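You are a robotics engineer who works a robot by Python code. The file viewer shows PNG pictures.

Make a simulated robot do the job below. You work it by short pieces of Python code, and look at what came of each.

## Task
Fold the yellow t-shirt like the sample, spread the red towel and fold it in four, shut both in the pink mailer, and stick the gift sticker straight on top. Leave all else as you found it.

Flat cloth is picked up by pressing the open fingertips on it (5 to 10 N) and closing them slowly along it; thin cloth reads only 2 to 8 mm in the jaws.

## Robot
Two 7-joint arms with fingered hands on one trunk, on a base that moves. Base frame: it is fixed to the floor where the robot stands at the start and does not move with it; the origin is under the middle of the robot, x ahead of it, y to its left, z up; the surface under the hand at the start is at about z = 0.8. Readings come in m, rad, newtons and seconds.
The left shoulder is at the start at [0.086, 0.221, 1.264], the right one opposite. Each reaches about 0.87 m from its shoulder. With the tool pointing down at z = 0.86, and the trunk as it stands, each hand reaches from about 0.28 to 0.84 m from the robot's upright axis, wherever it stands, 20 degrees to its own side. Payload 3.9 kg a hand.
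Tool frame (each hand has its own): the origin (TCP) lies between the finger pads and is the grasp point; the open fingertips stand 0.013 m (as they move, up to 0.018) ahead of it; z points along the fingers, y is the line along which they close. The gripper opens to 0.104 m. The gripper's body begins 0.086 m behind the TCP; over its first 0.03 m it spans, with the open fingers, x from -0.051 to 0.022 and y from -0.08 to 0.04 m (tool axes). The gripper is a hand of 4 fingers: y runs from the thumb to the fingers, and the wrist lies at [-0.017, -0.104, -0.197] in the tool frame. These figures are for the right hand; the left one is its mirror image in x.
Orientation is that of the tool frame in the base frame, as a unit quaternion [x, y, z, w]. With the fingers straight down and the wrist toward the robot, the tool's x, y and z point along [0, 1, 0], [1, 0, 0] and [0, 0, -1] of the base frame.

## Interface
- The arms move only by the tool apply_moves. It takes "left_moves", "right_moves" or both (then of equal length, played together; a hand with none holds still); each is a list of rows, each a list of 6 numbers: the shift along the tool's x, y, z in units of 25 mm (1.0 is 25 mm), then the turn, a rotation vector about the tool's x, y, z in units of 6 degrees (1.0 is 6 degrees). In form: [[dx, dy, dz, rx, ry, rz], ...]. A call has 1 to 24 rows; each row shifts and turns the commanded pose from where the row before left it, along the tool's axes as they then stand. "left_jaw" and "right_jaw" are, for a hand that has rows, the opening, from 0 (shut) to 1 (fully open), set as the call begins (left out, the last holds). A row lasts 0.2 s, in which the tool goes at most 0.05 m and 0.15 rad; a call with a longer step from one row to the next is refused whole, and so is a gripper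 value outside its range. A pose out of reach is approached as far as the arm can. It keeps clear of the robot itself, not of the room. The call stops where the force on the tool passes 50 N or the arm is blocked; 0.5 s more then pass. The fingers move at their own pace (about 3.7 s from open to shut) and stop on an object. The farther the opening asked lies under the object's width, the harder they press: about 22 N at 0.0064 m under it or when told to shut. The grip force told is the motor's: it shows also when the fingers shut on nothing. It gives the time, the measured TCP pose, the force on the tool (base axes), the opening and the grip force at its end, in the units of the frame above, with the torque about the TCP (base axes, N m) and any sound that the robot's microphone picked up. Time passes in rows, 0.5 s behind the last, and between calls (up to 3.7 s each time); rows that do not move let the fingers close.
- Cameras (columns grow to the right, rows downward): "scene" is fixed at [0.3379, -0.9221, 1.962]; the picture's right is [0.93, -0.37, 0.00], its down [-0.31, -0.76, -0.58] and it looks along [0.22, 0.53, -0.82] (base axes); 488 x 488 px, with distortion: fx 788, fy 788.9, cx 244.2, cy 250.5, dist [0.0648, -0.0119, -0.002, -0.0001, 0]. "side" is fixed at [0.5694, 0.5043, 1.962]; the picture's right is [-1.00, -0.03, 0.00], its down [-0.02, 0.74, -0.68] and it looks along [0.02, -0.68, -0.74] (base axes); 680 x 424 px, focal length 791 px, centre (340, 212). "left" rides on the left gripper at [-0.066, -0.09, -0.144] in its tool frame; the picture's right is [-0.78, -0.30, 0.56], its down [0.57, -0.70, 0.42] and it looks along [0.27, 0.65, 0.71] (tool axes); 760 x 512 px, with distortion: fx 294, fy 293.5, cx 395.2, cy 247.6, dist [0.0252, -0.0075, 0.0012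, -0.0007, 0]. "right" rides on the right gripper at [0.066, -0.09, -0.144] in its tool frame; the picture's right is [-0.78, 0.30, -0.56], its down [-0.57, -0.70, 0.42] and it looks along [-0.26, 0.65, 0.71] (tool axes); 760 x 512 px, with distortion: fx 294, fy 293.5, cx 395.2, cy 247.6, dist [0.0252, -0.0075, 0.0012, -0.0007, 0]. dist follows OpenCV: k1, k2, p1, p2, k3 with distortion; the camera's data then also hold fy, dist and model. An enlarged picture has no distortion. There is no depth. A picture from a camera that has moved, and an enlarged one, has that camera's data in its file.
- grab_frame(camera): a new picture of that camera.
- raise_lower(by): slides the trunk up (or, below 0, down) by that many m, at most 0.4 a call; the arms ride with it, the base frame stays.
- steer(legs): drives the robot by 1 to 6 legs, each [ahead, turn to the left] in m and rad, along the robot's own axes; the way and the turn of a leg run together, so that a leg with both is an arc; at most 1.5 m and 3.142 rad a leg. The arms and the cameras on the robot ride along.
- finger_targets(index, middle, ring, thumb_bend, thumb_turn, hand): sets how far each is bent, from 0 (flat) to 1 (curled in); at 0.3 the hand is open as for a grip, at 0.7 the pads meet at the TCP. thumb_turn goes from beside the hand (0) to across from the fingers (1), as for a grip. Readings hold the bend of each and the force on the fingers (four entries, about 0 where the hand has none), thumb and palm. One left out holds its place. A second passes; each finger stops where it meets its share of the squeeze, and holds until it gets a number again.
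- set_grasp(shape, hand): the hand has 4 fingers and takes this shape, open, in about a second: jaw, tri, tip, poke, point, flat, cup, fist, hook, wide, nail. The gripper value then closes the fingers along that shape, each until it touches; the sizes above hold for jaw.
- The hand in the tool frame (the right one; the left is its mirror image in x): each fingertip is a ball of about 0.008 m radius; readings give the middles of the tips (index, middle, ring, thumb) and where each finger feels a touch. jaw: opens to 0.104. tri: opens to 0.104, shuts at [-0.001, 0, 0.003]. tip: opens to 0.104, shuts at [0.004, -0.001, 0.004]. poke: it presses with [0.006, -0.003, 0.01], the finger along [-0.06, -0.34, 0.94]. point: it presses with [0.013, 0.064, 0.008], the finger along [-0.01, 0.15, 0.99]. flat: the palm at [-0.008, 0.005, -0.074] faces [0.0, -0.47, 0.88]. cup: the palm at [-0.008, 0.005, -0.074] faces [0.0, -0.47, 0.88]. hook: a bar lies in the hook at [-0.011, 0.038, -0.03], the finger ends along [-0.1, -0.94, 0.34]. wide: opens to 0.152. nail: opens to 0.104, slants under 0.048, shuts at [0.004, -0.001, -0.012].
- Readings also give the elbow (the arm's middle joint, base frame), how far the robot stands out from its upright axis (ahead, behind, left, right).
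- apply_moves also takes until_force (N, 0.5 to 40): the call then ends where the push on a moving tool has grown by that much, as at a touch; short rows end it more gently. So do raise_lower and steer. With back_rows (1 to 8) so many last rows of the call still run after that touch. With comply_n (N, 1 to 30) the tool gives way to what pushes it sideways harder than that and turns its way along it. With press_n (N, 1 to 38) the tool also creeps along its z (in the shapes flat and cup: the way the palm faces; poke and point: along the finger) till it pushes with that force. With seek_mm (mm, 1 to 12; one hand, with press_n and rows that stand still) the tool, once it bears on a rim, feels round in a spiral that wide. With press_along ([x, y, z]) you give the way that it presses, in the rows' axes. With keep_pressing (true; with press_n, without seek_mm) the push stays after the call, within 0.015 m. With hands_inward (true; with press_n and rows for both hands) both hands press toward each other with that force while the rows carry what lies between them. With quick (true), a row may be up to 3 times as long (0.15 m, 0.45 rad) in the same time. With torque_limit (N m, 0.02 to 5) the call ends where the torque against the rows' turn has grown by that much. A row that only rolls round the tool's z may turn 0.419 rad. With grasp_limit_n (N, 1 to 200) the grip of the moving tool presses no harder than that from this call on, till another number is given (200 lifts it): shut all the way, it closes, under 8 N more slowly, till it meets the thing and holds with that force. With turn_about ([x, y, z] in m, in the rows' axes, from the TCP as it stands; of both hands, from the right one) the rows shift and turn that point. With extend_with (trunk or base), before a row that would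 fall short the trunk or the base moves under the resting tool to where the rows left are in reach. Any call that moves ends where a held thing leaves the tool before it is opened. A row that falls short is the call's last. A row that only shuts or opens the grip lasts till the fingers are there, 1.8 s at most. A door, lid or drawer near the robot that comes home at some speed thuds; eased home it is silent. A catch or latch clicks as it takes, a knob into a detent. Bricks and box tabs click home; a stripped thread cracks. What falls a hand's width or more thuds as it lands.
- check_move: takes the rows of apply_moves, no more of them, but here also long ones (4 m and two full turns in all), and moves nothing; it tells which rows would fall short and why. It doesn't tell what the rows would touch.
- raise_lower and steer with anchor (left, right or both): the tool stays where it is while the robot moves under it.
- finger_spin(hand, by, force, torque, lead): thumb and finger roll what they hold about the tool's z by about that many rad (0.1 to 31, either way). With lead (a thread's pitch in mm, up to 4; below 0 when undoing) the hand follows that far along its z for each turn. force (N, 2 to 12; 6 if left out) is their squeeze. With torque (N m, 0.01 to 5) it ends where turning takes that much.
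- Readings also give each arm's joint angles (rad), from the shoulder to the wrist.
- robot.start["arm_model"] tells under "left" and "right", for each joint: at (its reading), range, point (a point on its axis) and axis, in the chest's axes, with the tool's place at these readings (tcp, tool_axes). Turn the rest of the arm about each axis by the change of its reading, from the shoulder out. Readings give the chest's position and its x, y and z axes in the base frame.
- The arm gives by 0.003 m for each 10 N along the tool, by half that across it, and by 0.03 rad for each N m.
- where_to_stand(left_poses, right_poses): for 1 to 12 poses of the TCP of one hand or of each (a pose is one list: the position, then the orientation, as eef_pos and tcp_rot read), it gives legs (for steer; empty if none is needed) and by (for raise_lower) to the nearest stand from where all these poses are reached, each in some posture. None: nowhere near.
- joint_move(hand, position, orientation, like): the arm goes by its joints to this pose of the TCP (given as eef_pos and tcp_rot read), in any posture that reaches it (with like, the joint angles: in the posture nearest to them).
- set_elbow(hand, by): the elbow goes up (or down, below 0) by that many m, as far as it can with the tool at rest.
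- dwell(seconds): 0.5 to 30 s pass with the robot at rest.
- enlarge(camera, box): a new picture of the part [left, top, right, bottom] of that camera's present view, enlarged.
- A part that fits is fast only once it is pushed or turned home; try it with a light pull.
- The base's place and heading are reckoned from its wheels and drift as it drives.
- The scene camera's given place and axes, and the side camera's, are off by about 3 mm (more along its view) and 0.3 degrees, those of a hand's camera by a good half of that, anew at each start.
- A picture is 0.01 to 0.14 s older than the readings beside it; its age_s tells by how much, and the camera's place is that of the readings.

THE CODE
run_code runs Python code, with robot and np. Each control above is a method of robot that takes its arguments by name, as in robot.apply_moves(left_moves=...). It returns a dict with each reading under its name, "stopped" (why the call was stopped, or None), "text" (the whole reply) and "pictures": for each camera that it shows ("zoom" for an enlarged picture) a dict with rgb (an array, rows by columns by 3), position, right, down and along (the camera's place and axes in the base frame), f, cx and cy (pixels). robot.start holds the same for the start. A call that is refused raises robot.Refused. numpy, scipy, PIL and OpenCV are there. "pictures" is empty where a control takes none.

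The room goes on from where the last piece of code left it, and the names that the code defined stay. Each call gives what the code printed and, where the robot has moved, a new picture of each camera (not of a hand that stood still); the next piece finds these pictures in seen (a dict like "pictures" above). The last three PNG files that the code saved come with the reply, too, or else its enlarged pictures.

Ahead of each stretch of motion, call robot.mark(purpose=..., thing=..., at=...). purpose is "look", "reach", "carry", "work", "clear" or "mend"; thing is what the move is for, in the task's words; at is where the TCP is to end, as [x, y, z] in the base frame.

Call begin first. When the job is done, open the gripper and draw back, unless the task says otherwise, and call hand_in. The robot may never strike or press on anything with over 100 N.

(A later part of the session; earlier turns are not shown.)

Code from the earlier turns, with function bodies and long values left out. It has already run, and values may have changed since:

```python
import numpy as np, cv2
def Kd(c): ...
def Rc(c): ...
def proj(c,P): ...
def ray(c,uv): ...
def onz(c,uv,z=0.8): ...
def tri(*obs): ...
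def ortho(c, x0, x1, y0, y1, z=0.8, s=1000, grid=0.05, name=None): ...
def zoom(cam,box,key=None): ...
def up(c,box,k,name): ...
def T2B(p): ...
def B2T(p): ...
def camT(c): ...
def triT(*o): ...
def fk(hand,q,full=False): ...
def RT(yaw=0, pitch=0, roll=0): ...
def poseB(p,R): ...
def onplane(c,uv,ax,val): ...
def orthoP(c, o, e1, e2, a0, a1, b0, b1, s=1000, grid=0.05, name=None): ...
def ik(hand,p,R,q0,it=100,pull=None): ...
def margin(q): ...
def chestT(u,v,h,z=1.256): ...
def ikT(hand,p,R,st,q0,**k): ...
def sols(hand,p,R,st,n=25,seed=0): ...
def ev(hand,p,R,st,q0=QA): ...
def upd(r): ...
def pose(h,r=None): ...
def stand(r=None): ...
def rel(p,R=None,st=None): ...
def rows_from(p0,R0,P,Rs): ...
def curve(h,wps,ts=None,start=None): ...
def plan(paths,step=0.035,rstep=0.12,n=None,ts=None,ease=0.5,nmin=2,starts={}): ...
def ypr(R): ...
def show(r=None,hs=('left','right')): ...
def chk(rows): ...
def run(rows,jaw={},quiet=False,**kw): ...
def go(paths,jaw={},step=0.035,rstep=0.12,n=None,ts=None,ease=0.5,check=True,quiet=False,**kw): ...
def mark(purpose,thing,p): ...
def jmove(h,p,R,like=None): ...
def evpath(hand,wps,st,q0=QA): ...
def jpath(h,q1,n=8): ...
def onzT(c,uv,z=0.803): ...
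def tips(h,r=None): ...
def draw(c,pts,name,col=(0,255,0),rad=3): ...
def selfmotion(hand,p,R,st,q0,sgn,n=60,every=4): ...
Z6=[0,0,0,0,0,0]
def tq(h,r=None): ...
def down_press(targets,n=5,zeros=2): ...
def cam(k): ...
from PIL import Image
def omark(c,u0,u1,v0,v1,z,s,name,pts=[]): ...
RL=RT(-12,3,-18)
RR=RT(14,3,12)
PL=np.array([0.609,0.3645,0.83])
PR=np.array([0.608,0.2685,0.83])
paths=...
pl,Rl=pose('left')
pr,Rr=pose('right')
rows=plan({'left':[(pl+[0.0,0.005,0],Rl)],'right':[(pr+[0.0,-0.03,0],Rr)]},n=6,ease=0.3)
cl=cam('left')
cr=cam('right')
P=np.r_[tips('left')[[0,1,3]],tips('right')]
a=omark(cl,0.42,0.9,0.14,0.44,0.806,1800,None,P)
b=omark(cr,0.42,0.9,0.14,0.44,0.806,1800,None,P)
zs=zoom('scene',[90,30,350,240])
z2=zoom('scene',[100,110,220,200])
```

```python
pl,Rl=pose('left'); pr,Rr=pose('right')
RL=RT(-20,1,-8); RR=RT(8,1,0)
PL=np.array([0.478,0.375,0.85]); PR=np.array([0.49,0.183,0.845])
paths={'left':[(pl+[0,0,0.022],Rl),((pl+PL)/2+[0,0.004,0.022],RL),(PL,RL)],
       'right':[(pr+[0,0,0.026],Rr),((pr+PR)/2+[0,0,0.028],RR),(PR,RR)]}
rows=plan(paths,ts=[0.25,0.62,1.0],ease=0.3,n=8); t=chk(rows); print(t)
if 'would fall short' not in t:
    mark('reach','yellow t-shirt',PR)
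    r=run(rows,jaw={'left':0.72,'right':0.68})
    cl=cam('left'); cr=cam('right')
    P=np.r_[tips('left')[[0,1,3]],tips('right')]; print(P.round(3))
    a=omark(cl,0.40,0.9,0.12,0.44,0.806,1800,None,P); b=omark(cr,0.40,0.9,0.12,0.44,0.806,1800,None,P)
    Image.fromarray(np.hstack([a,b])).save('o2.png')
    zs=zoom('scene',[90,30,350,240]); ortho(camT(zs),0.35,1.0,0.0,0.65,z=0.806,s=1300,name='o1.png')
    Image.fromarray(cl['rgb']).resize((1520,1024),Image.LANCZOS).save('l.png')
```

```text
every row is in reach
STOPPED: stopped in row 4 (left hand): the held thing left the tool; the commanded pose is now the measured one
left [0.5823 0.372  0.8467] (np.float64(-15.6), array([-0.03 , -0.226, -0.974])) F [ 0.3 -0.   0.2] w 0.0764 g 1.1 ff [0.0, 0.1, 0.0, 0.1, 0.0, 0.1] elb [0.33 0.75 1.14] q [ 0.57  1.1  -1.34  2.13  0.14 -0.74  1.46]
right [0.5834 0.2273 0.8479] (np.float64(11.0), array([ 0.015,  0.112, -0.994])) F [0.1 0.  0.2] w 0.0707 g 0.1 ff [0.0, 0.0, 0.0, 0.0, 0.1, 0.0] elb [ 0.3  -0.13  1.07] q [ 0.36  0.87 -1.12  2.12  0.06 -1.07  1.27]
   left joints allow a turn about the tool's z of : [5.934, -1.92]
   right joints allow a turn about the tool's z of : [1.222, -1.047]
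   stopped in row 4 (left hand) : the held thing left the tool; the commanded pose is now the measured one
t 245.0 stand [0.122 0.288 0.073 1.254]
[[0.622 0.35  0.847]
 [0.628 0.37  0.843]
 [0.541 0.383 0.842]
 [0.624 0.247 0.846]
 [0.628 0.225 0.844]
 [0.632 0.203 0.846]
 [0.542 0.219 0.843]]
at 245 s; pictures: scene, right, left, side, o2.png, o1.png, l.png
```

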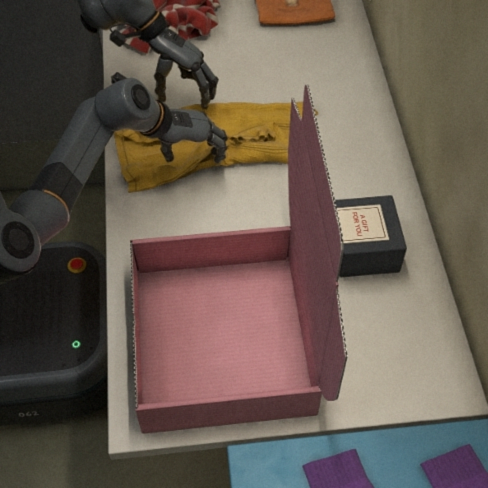

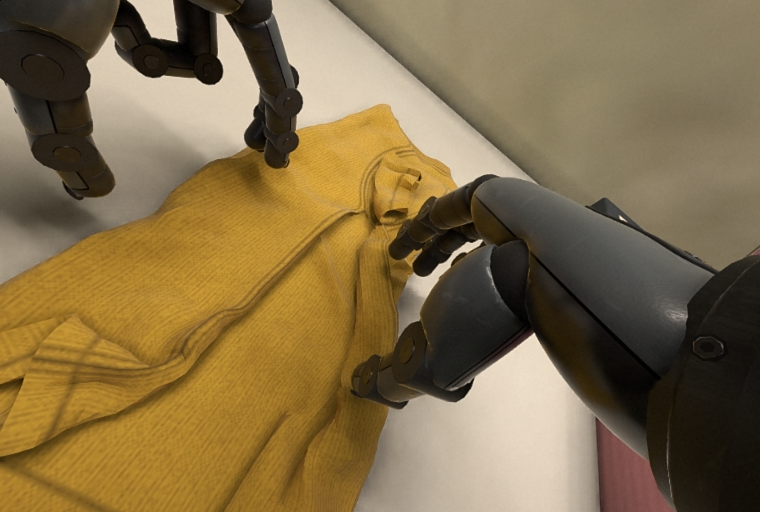

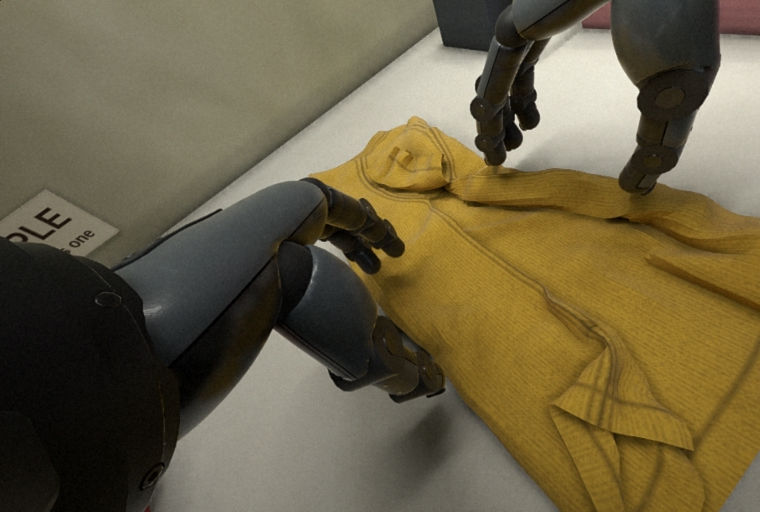

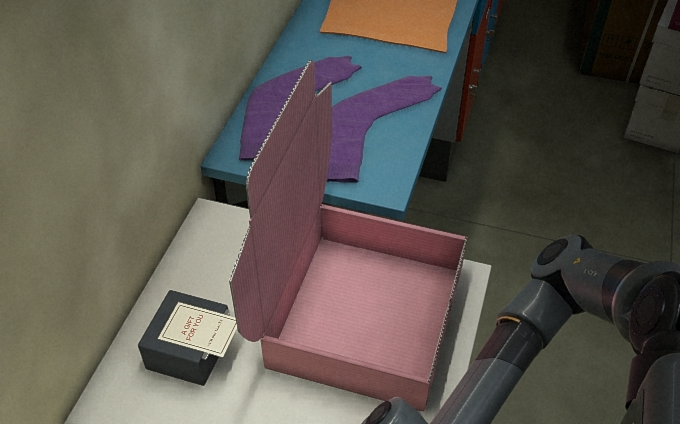

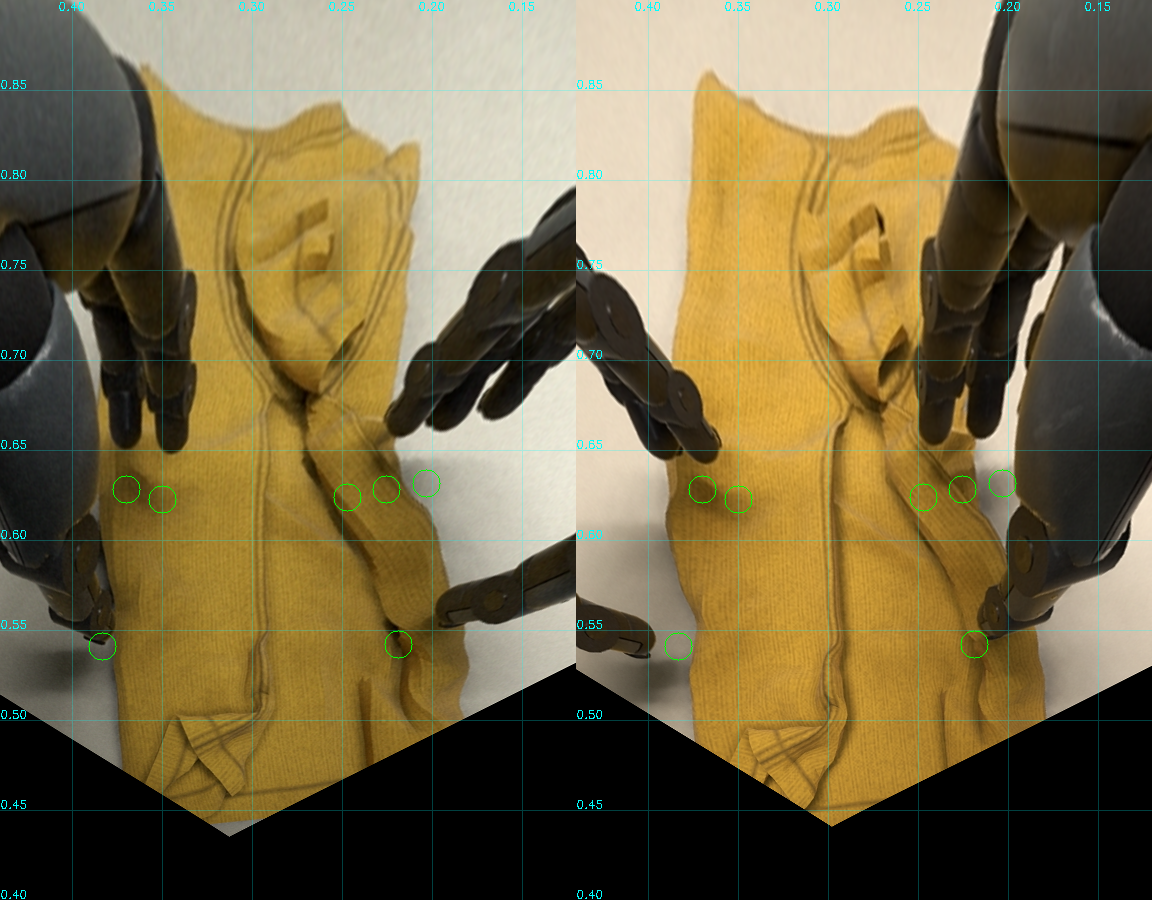

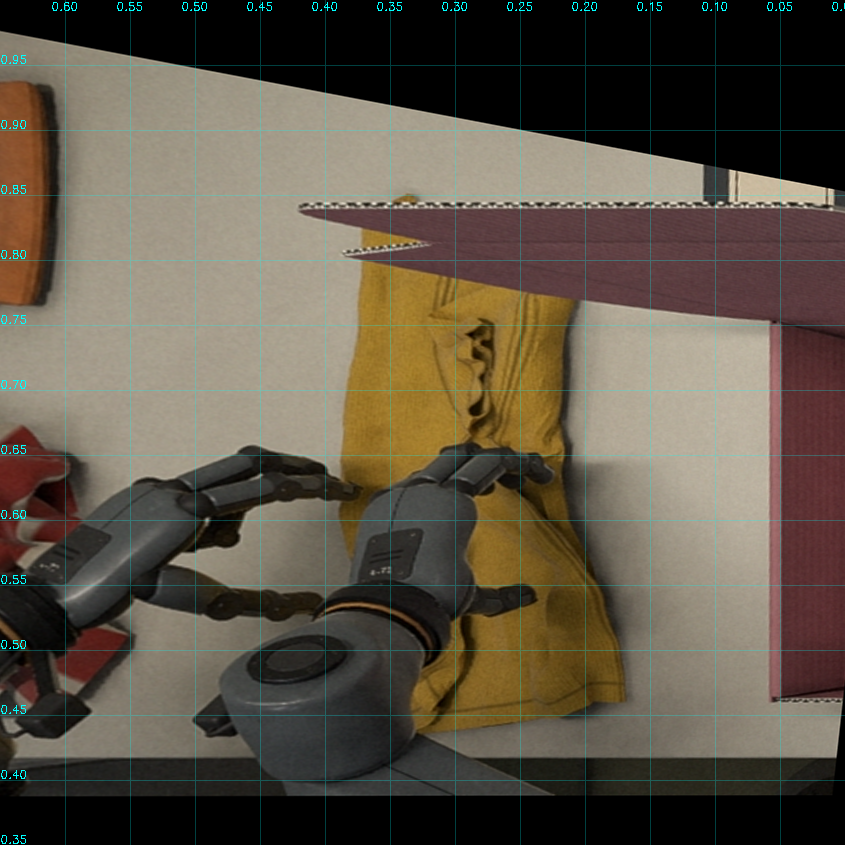

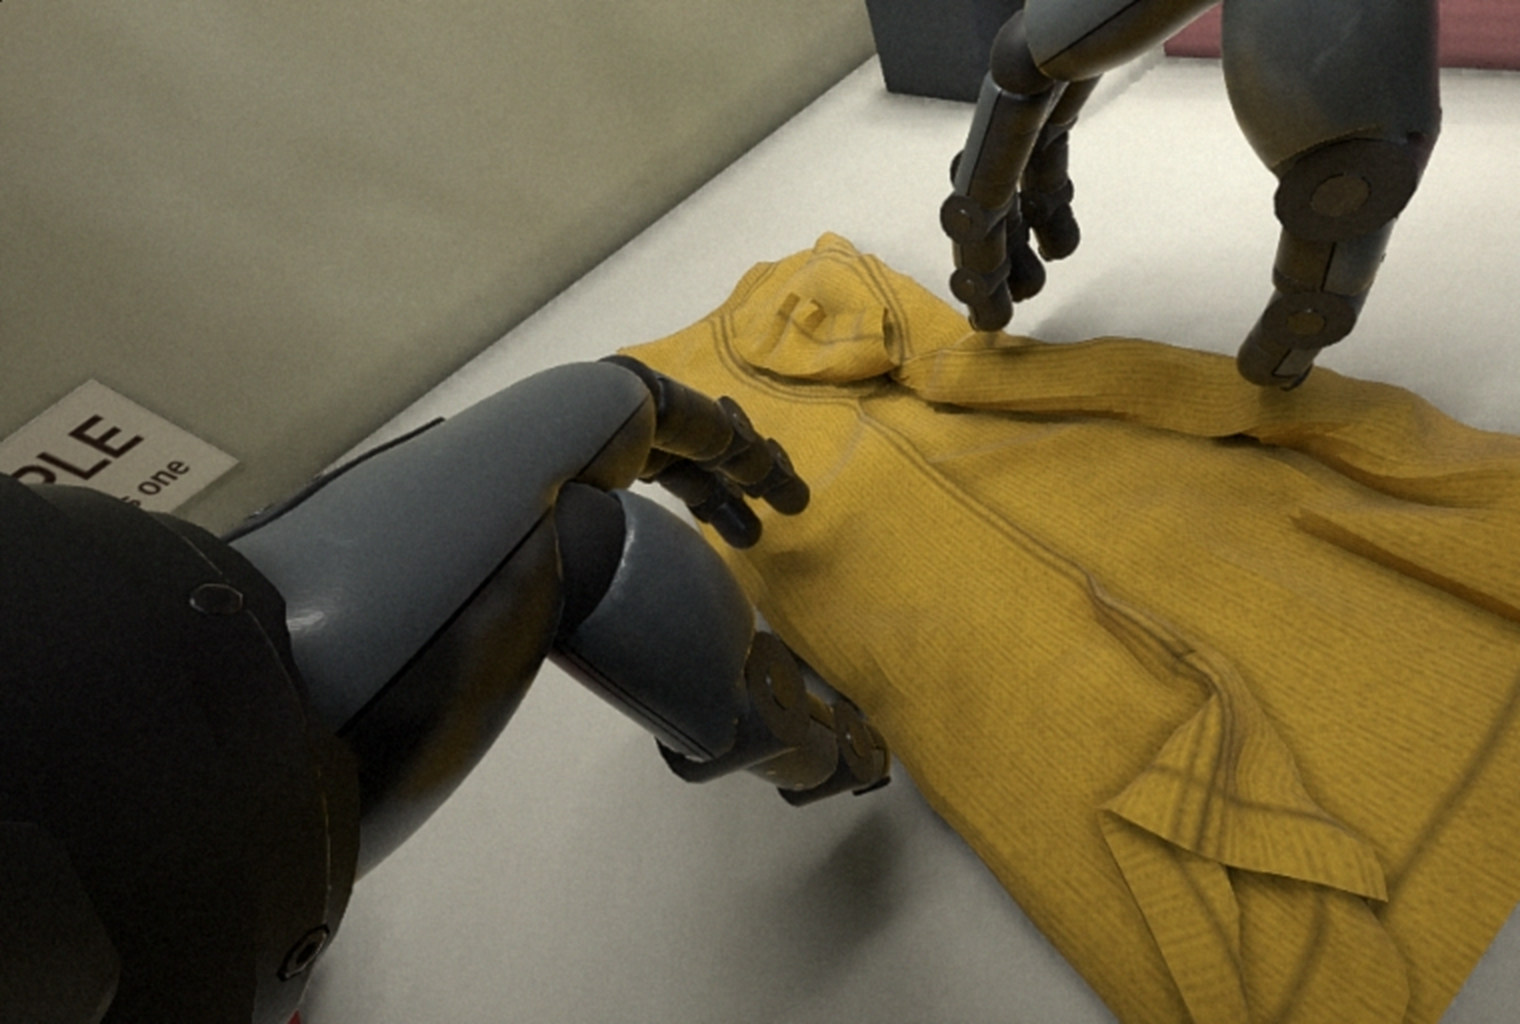

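```python
RL=RT(-20,1,-6); RR=RT(6,0.5,0)
PL=np.array([0.48,0.372,0.85]); PR=np.array([0.493,0.178,0.832])
paths={'left':[((pose('left')[0]+PL)/2+[0,0,0.003],RL),(PL,RL)],
       'right':[([0.52,0.187,0.849],RR),(PR,RR)]}
mark('reach','yellow t-shirt',PR)
r=go(paths,ts=[0.62,1.0],ease=0.3,n=6)
cl=cam('left'); cr=cam('right')
P=np.r_[tips('left')[[0,1,3]],tips('right')]; print(P.round(3))
a=omark(cl,0.40,0.7,0.12,0.44,0.806,1800,None,P); b=omark(cr,0.40,0.7,0.12,0.44,0.806,1800,None,P)
Image.fromarray(np.hstack([a,b])).save('o2.png')
Image.fromarray(cr['rgb']).resize((1520,1024),Image.LANCZOS).save('r.png')
Image.fromarray(cl['rgb']).resize((1520,1024),Image.LANCZOS).save('l.png')
```

```text
left [0.4804 0.372  0.8503] (np.float64(-20.0), array([-0.018, -0.104, -0.994])) F [ 0.3 -0.   0.1] w 0.0712 g 0.0 ff [0.0, 0.1, 0.0, 0.0, 0.1, 0.1] elb [0.29 0.76 1.14] q [ 0.44  1.17 -1.45  2.38 -0.12 -0.96  1.46]
right [0.4935 0.1779 0.8315] (np.float64(6.2), array([ 0.01,  0.  , -1.  ])) F [0.  0.  0.4] w 0.0711 g 0.0 ff [0.0, 0.1, 0.0, 0.1, 0.0, 0.0] elb [ 0.24 -0.16  1.08] q [ 0.14  1.   -1.19  2.31 -0.2  -1.2   1.38]
   left joints allow a turn about the tool's z of : [4.363, -1.222]
   right joints allow a turn about the tool's z of : [1.571, -1.396]
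t 246.7 stand [0.122 0.288 0.073 1.253]
[[0.519 0.347 0.849]
 [0.526 0.367 0.846]
 [0.437 0.388 0.848]
 [0.535 0.194 0.827]
 [0.538 0.172 0.828]
 [0.539 0.15  0.832]
 [0.45  0.173 0.828]]
at 247 s; pictures: scene, right, left, side, o2.png, r.png, l.png
```

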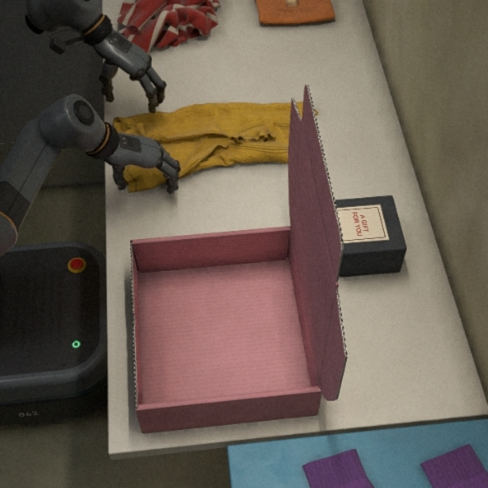

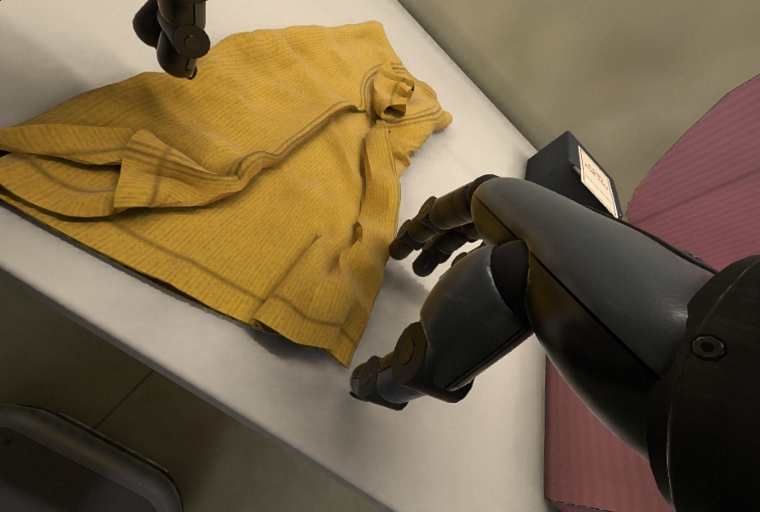

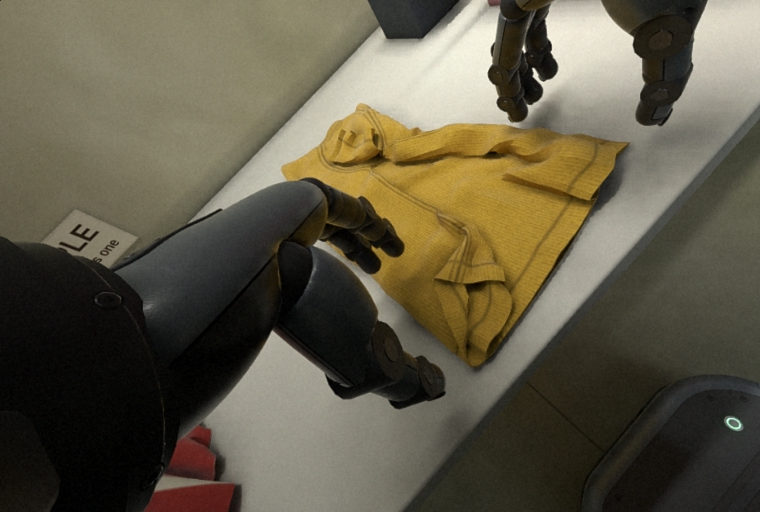

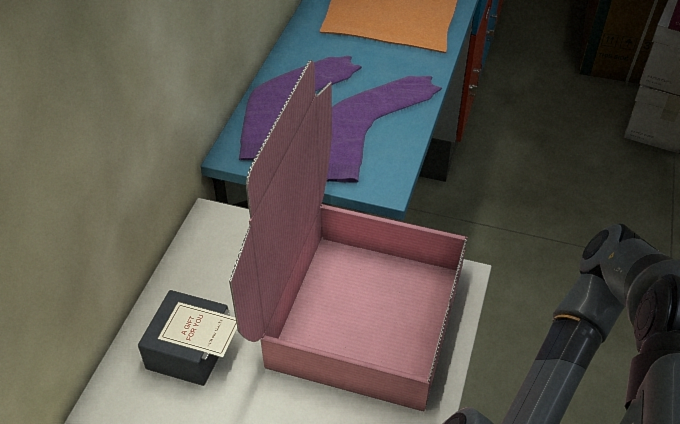

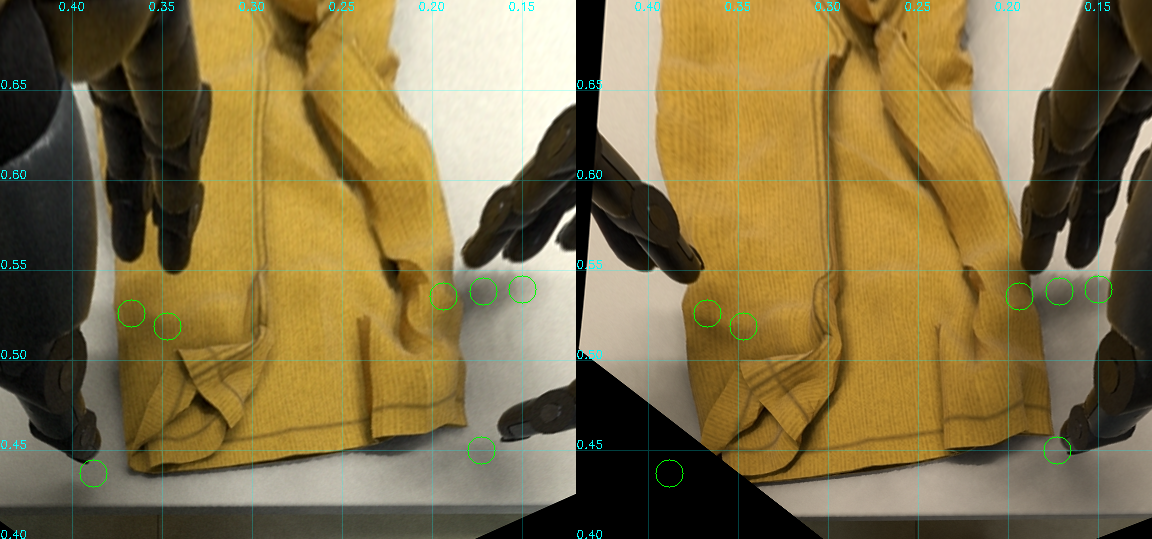

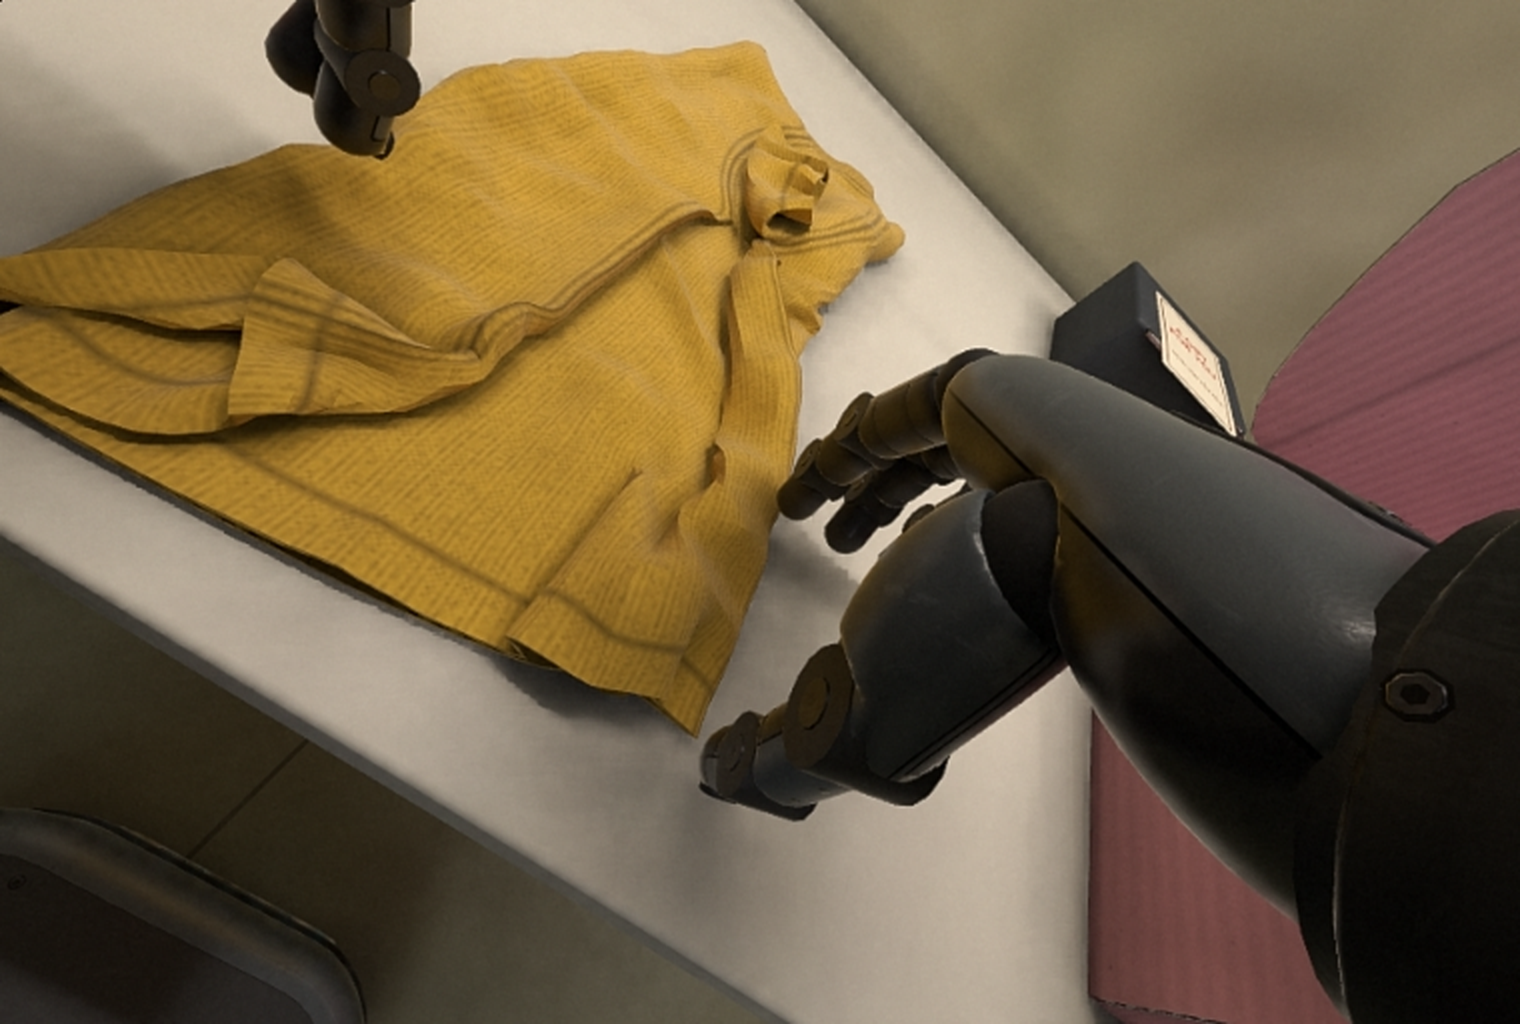

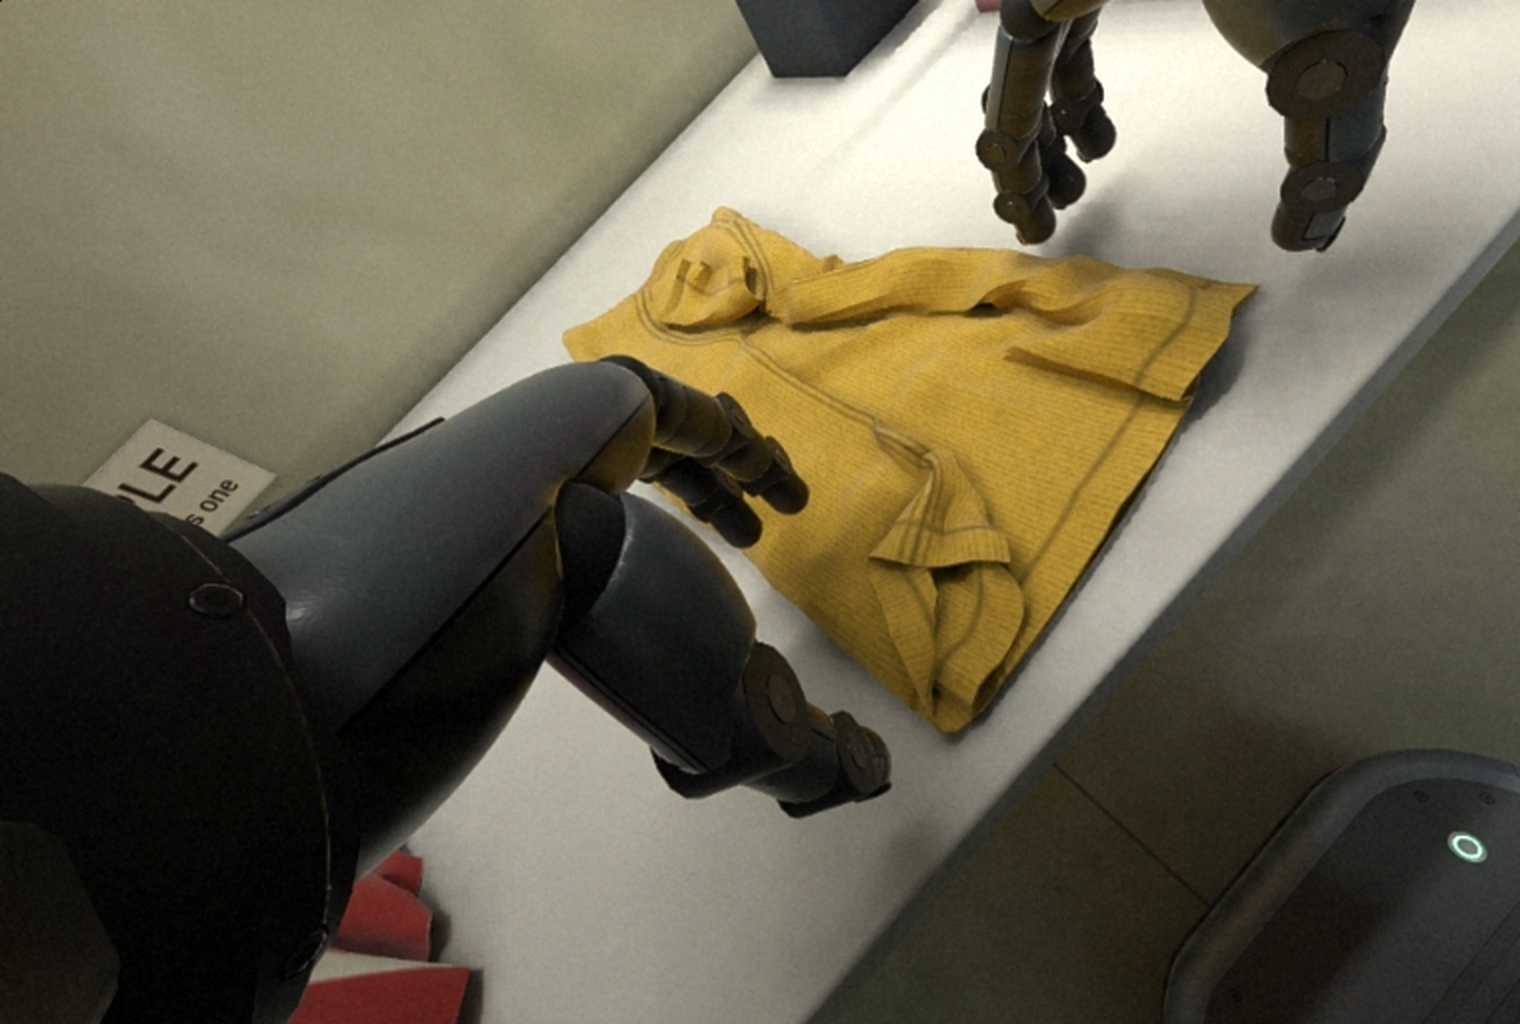

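```python
RR=RT(6,0,0)
mark('reach','yellow t-shirt',[0.505,0.188,0.812])
r=down_press({'right':([0.488,0.187,0.8135],RR)},n=5,zeros=2)
print(pose('right')[0],tq('right'),tips('right').round(3))
r=run({'right':[[0,0.018/0.025/8,0,0,0,0]]*8},jaw={'right':0.2},press_n=5,quiet=True)
show(r,('right',)); print(tips('right').round(3))
cl=cam('left'); cr=cam('right')
Image.fromarray(cr['rgb']).resize((1520,1024),Image.LANCZOS).save('r.png')
Image.fromarray(cl['rgb']).resize((1520,1024),Image.LANCZOS).save('l.png')
```

```text
[0.4884 0.1868 0.8134] (array([-0.28,  0.15, -1.8 ]), array([-0.023,  0.045, -0.02 ])) [[0.53  0.202 0.809]
 [0.533 0.18  0.81 ]
 [0.534 0.158 0.814]
 [0.445 0.182 0.811]]
right [0.5057 0.189  0.812 ] (np.float64(5.8), array([ 0.001,  0.002, -1.   ])) F [-0.4 -0.5  3.9] w 0.0141 g 1.7 ff [0.0, 0.0, 0.1, 0.1, 0.0, 0.0] elb [ 0.25 -0.14  1.06] q [ 0.16  0.92 -1.19  2.22 -0.19 -1.19  1.37]
   right joints allow a turn about the tool's z of : [1.571, -1.396]
t 250.0 stand [0.122 0.288 0.073 1.253]
[[0.515 0.198 0.81 ]
 [0.52  0.179 0.809]
 [0.517 0.16  0.812]
 [0.493 0.189 0.811]]
at 250 s; pictures: scene, right, side, r.png, l.png
```

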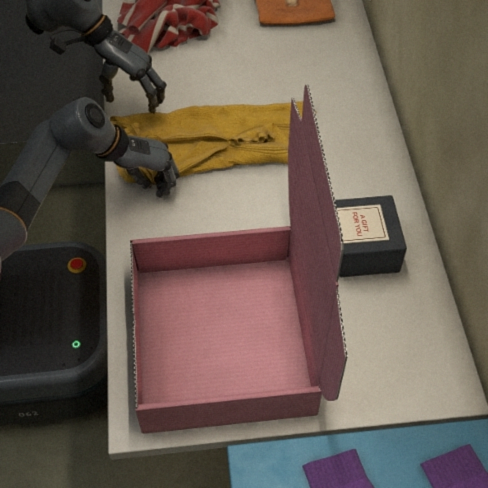

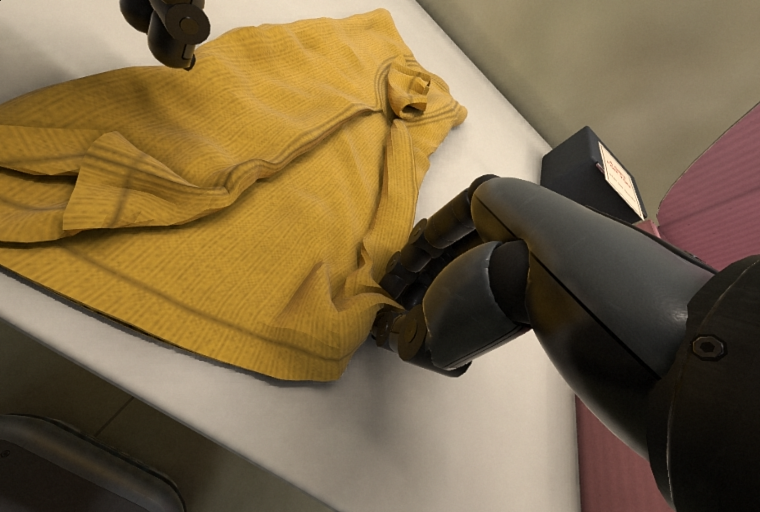

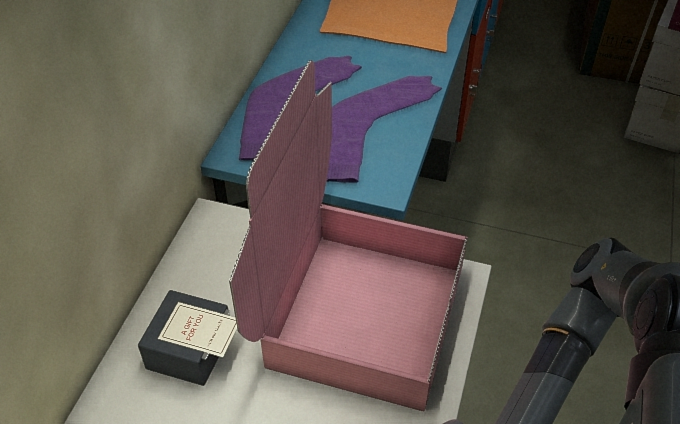

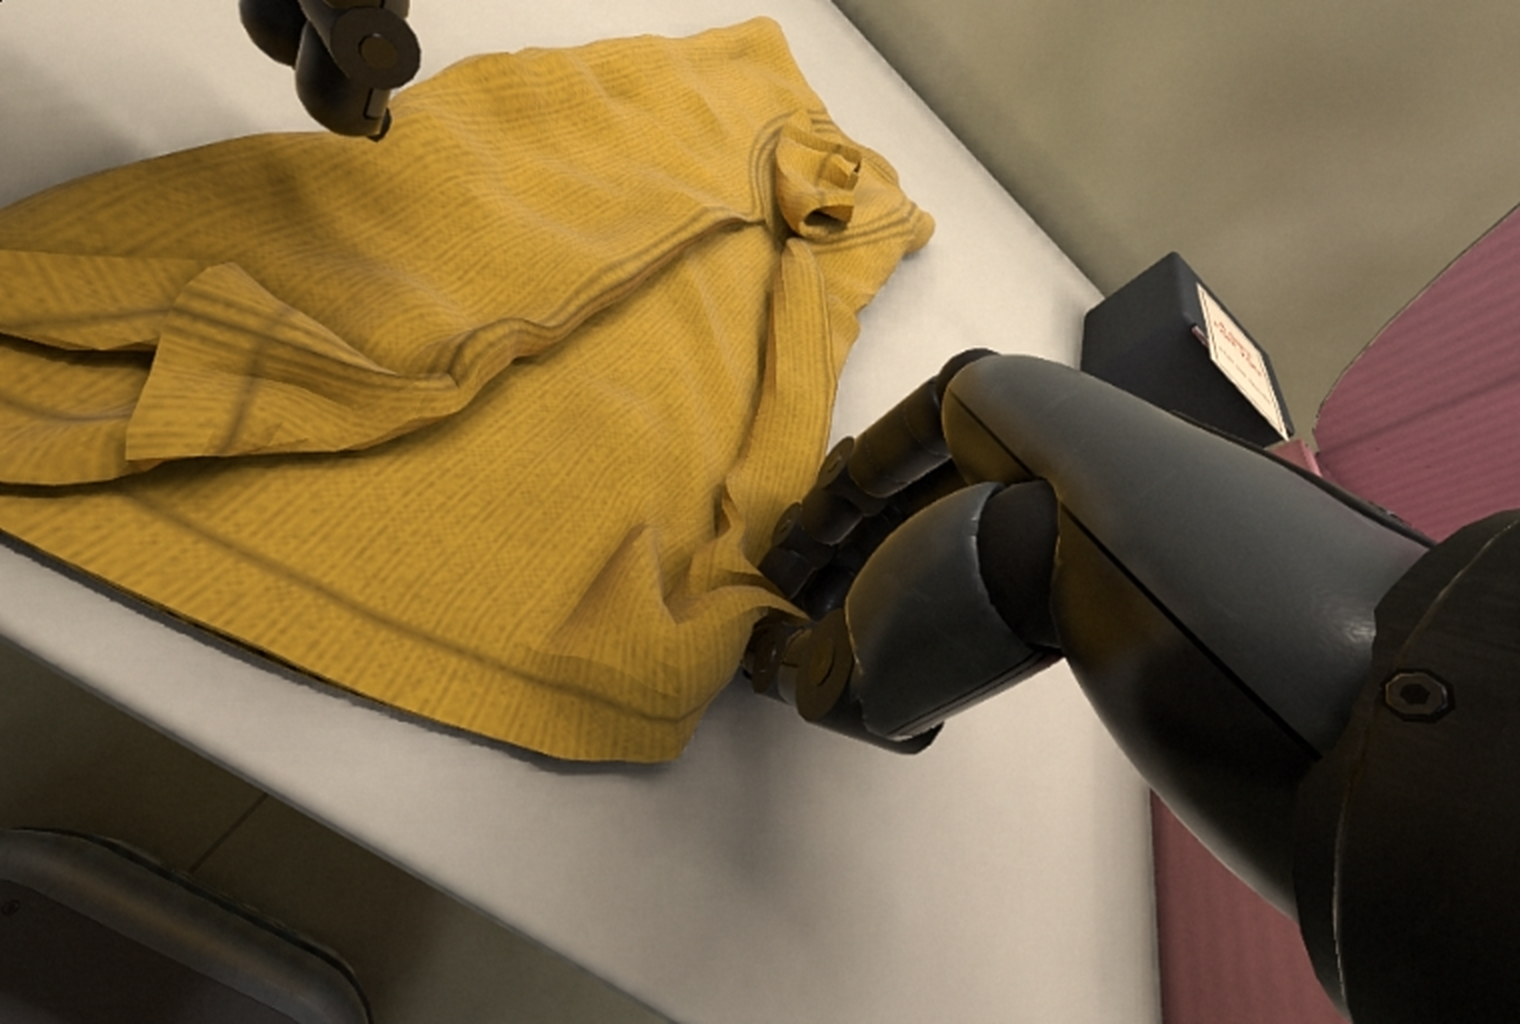

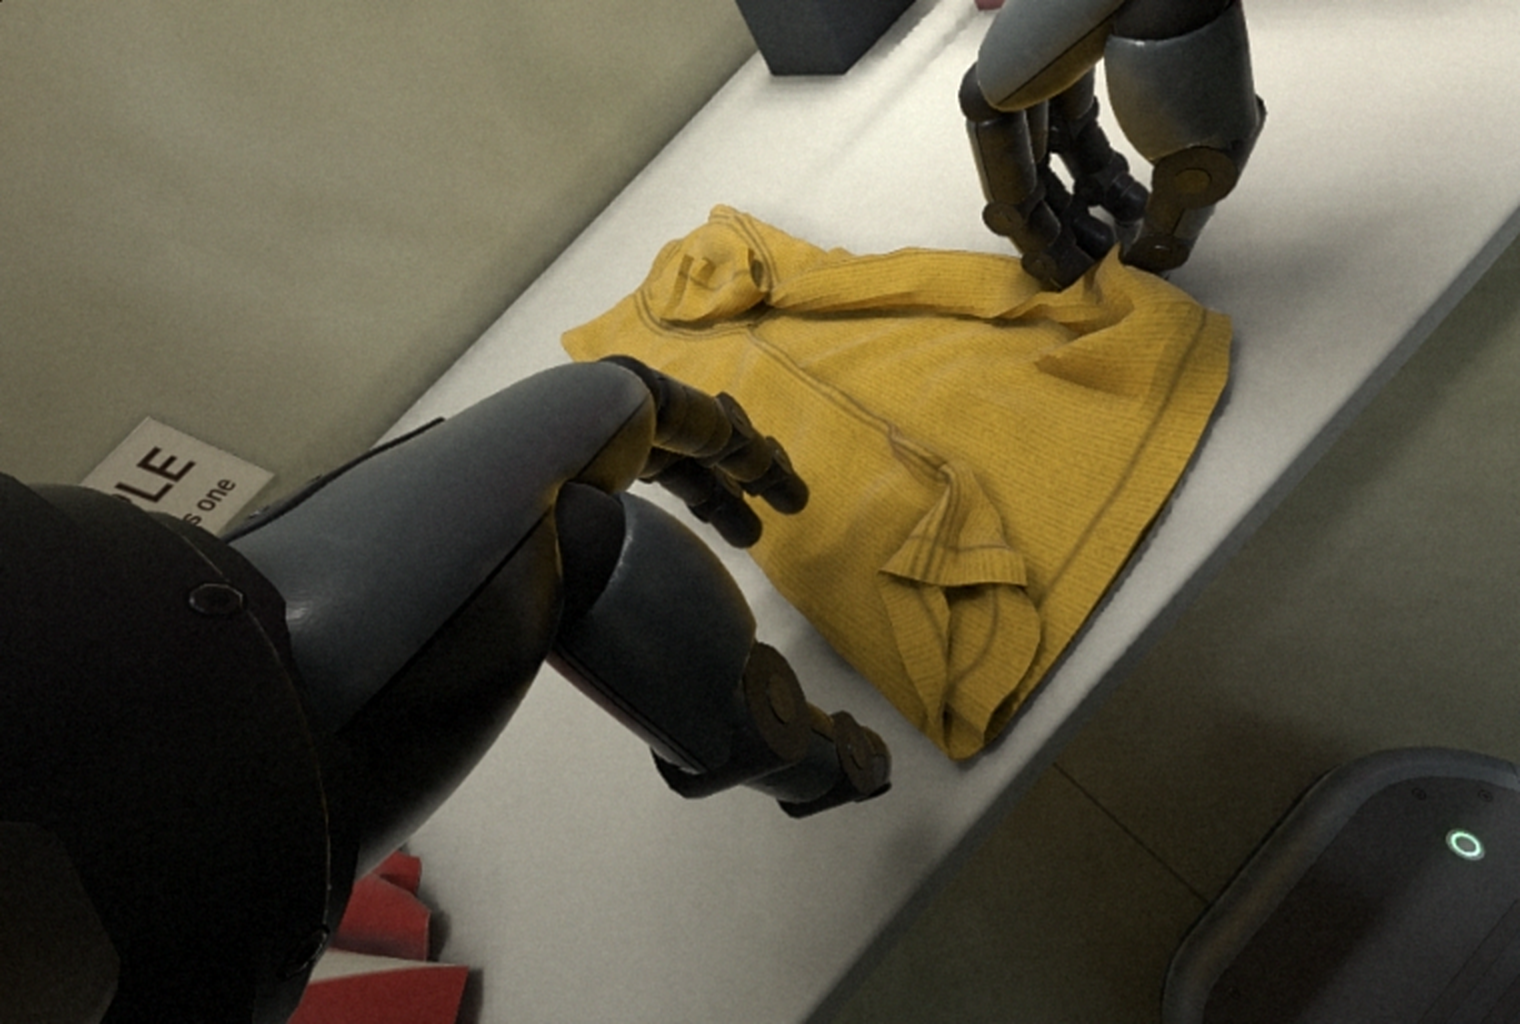

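```python
mark('work','yellow t-shirt',[0.503,0.195,0.84])
r=run({'right':[Z6]*2+[[0,0,-0.2,0,0,0]]*2+[[0.12,-0.04,-0.35,0,0,0]]*2},jaw={'right':0.0},quiet=True)
show(r,('right',))
cl=cam('left'); cr=cam('right')
Image.fromarray(cr['rgb']).resize((1520,1024),Image.LANCZOS).save('r.png')
Image.fromarray(cl['rgb']).resize((1520,1024),Image.LANCZOS).save('l.png')
z2=zoom('scene',[100,110,220,200]); Image.fromarray(z2['rgb']).save('z2.png')
```

```text
right [0.5033 0.1946 0.8385] (np.float64(5.8), array([ 0.001,  0.002, -1.   ])) F [ 0.2 -0.   0.2] w 0.0038 g 22.3 ff [0.0, 0.0, 0.1, 0.0, 0.0, 0.0] elb [ 0.25 -0.14  1.06] q [ 0.17  0.92 -1.18  2.29 -0.16 -1.27  1.35]
   right joints allow a turn about the tool's z of : [1.396, -1.396]
t 252.0 stand [0.122 0.288 0.073 1.253]
at 252 s; pictures: scene, right, side, r.png, l.png, z2.png
```

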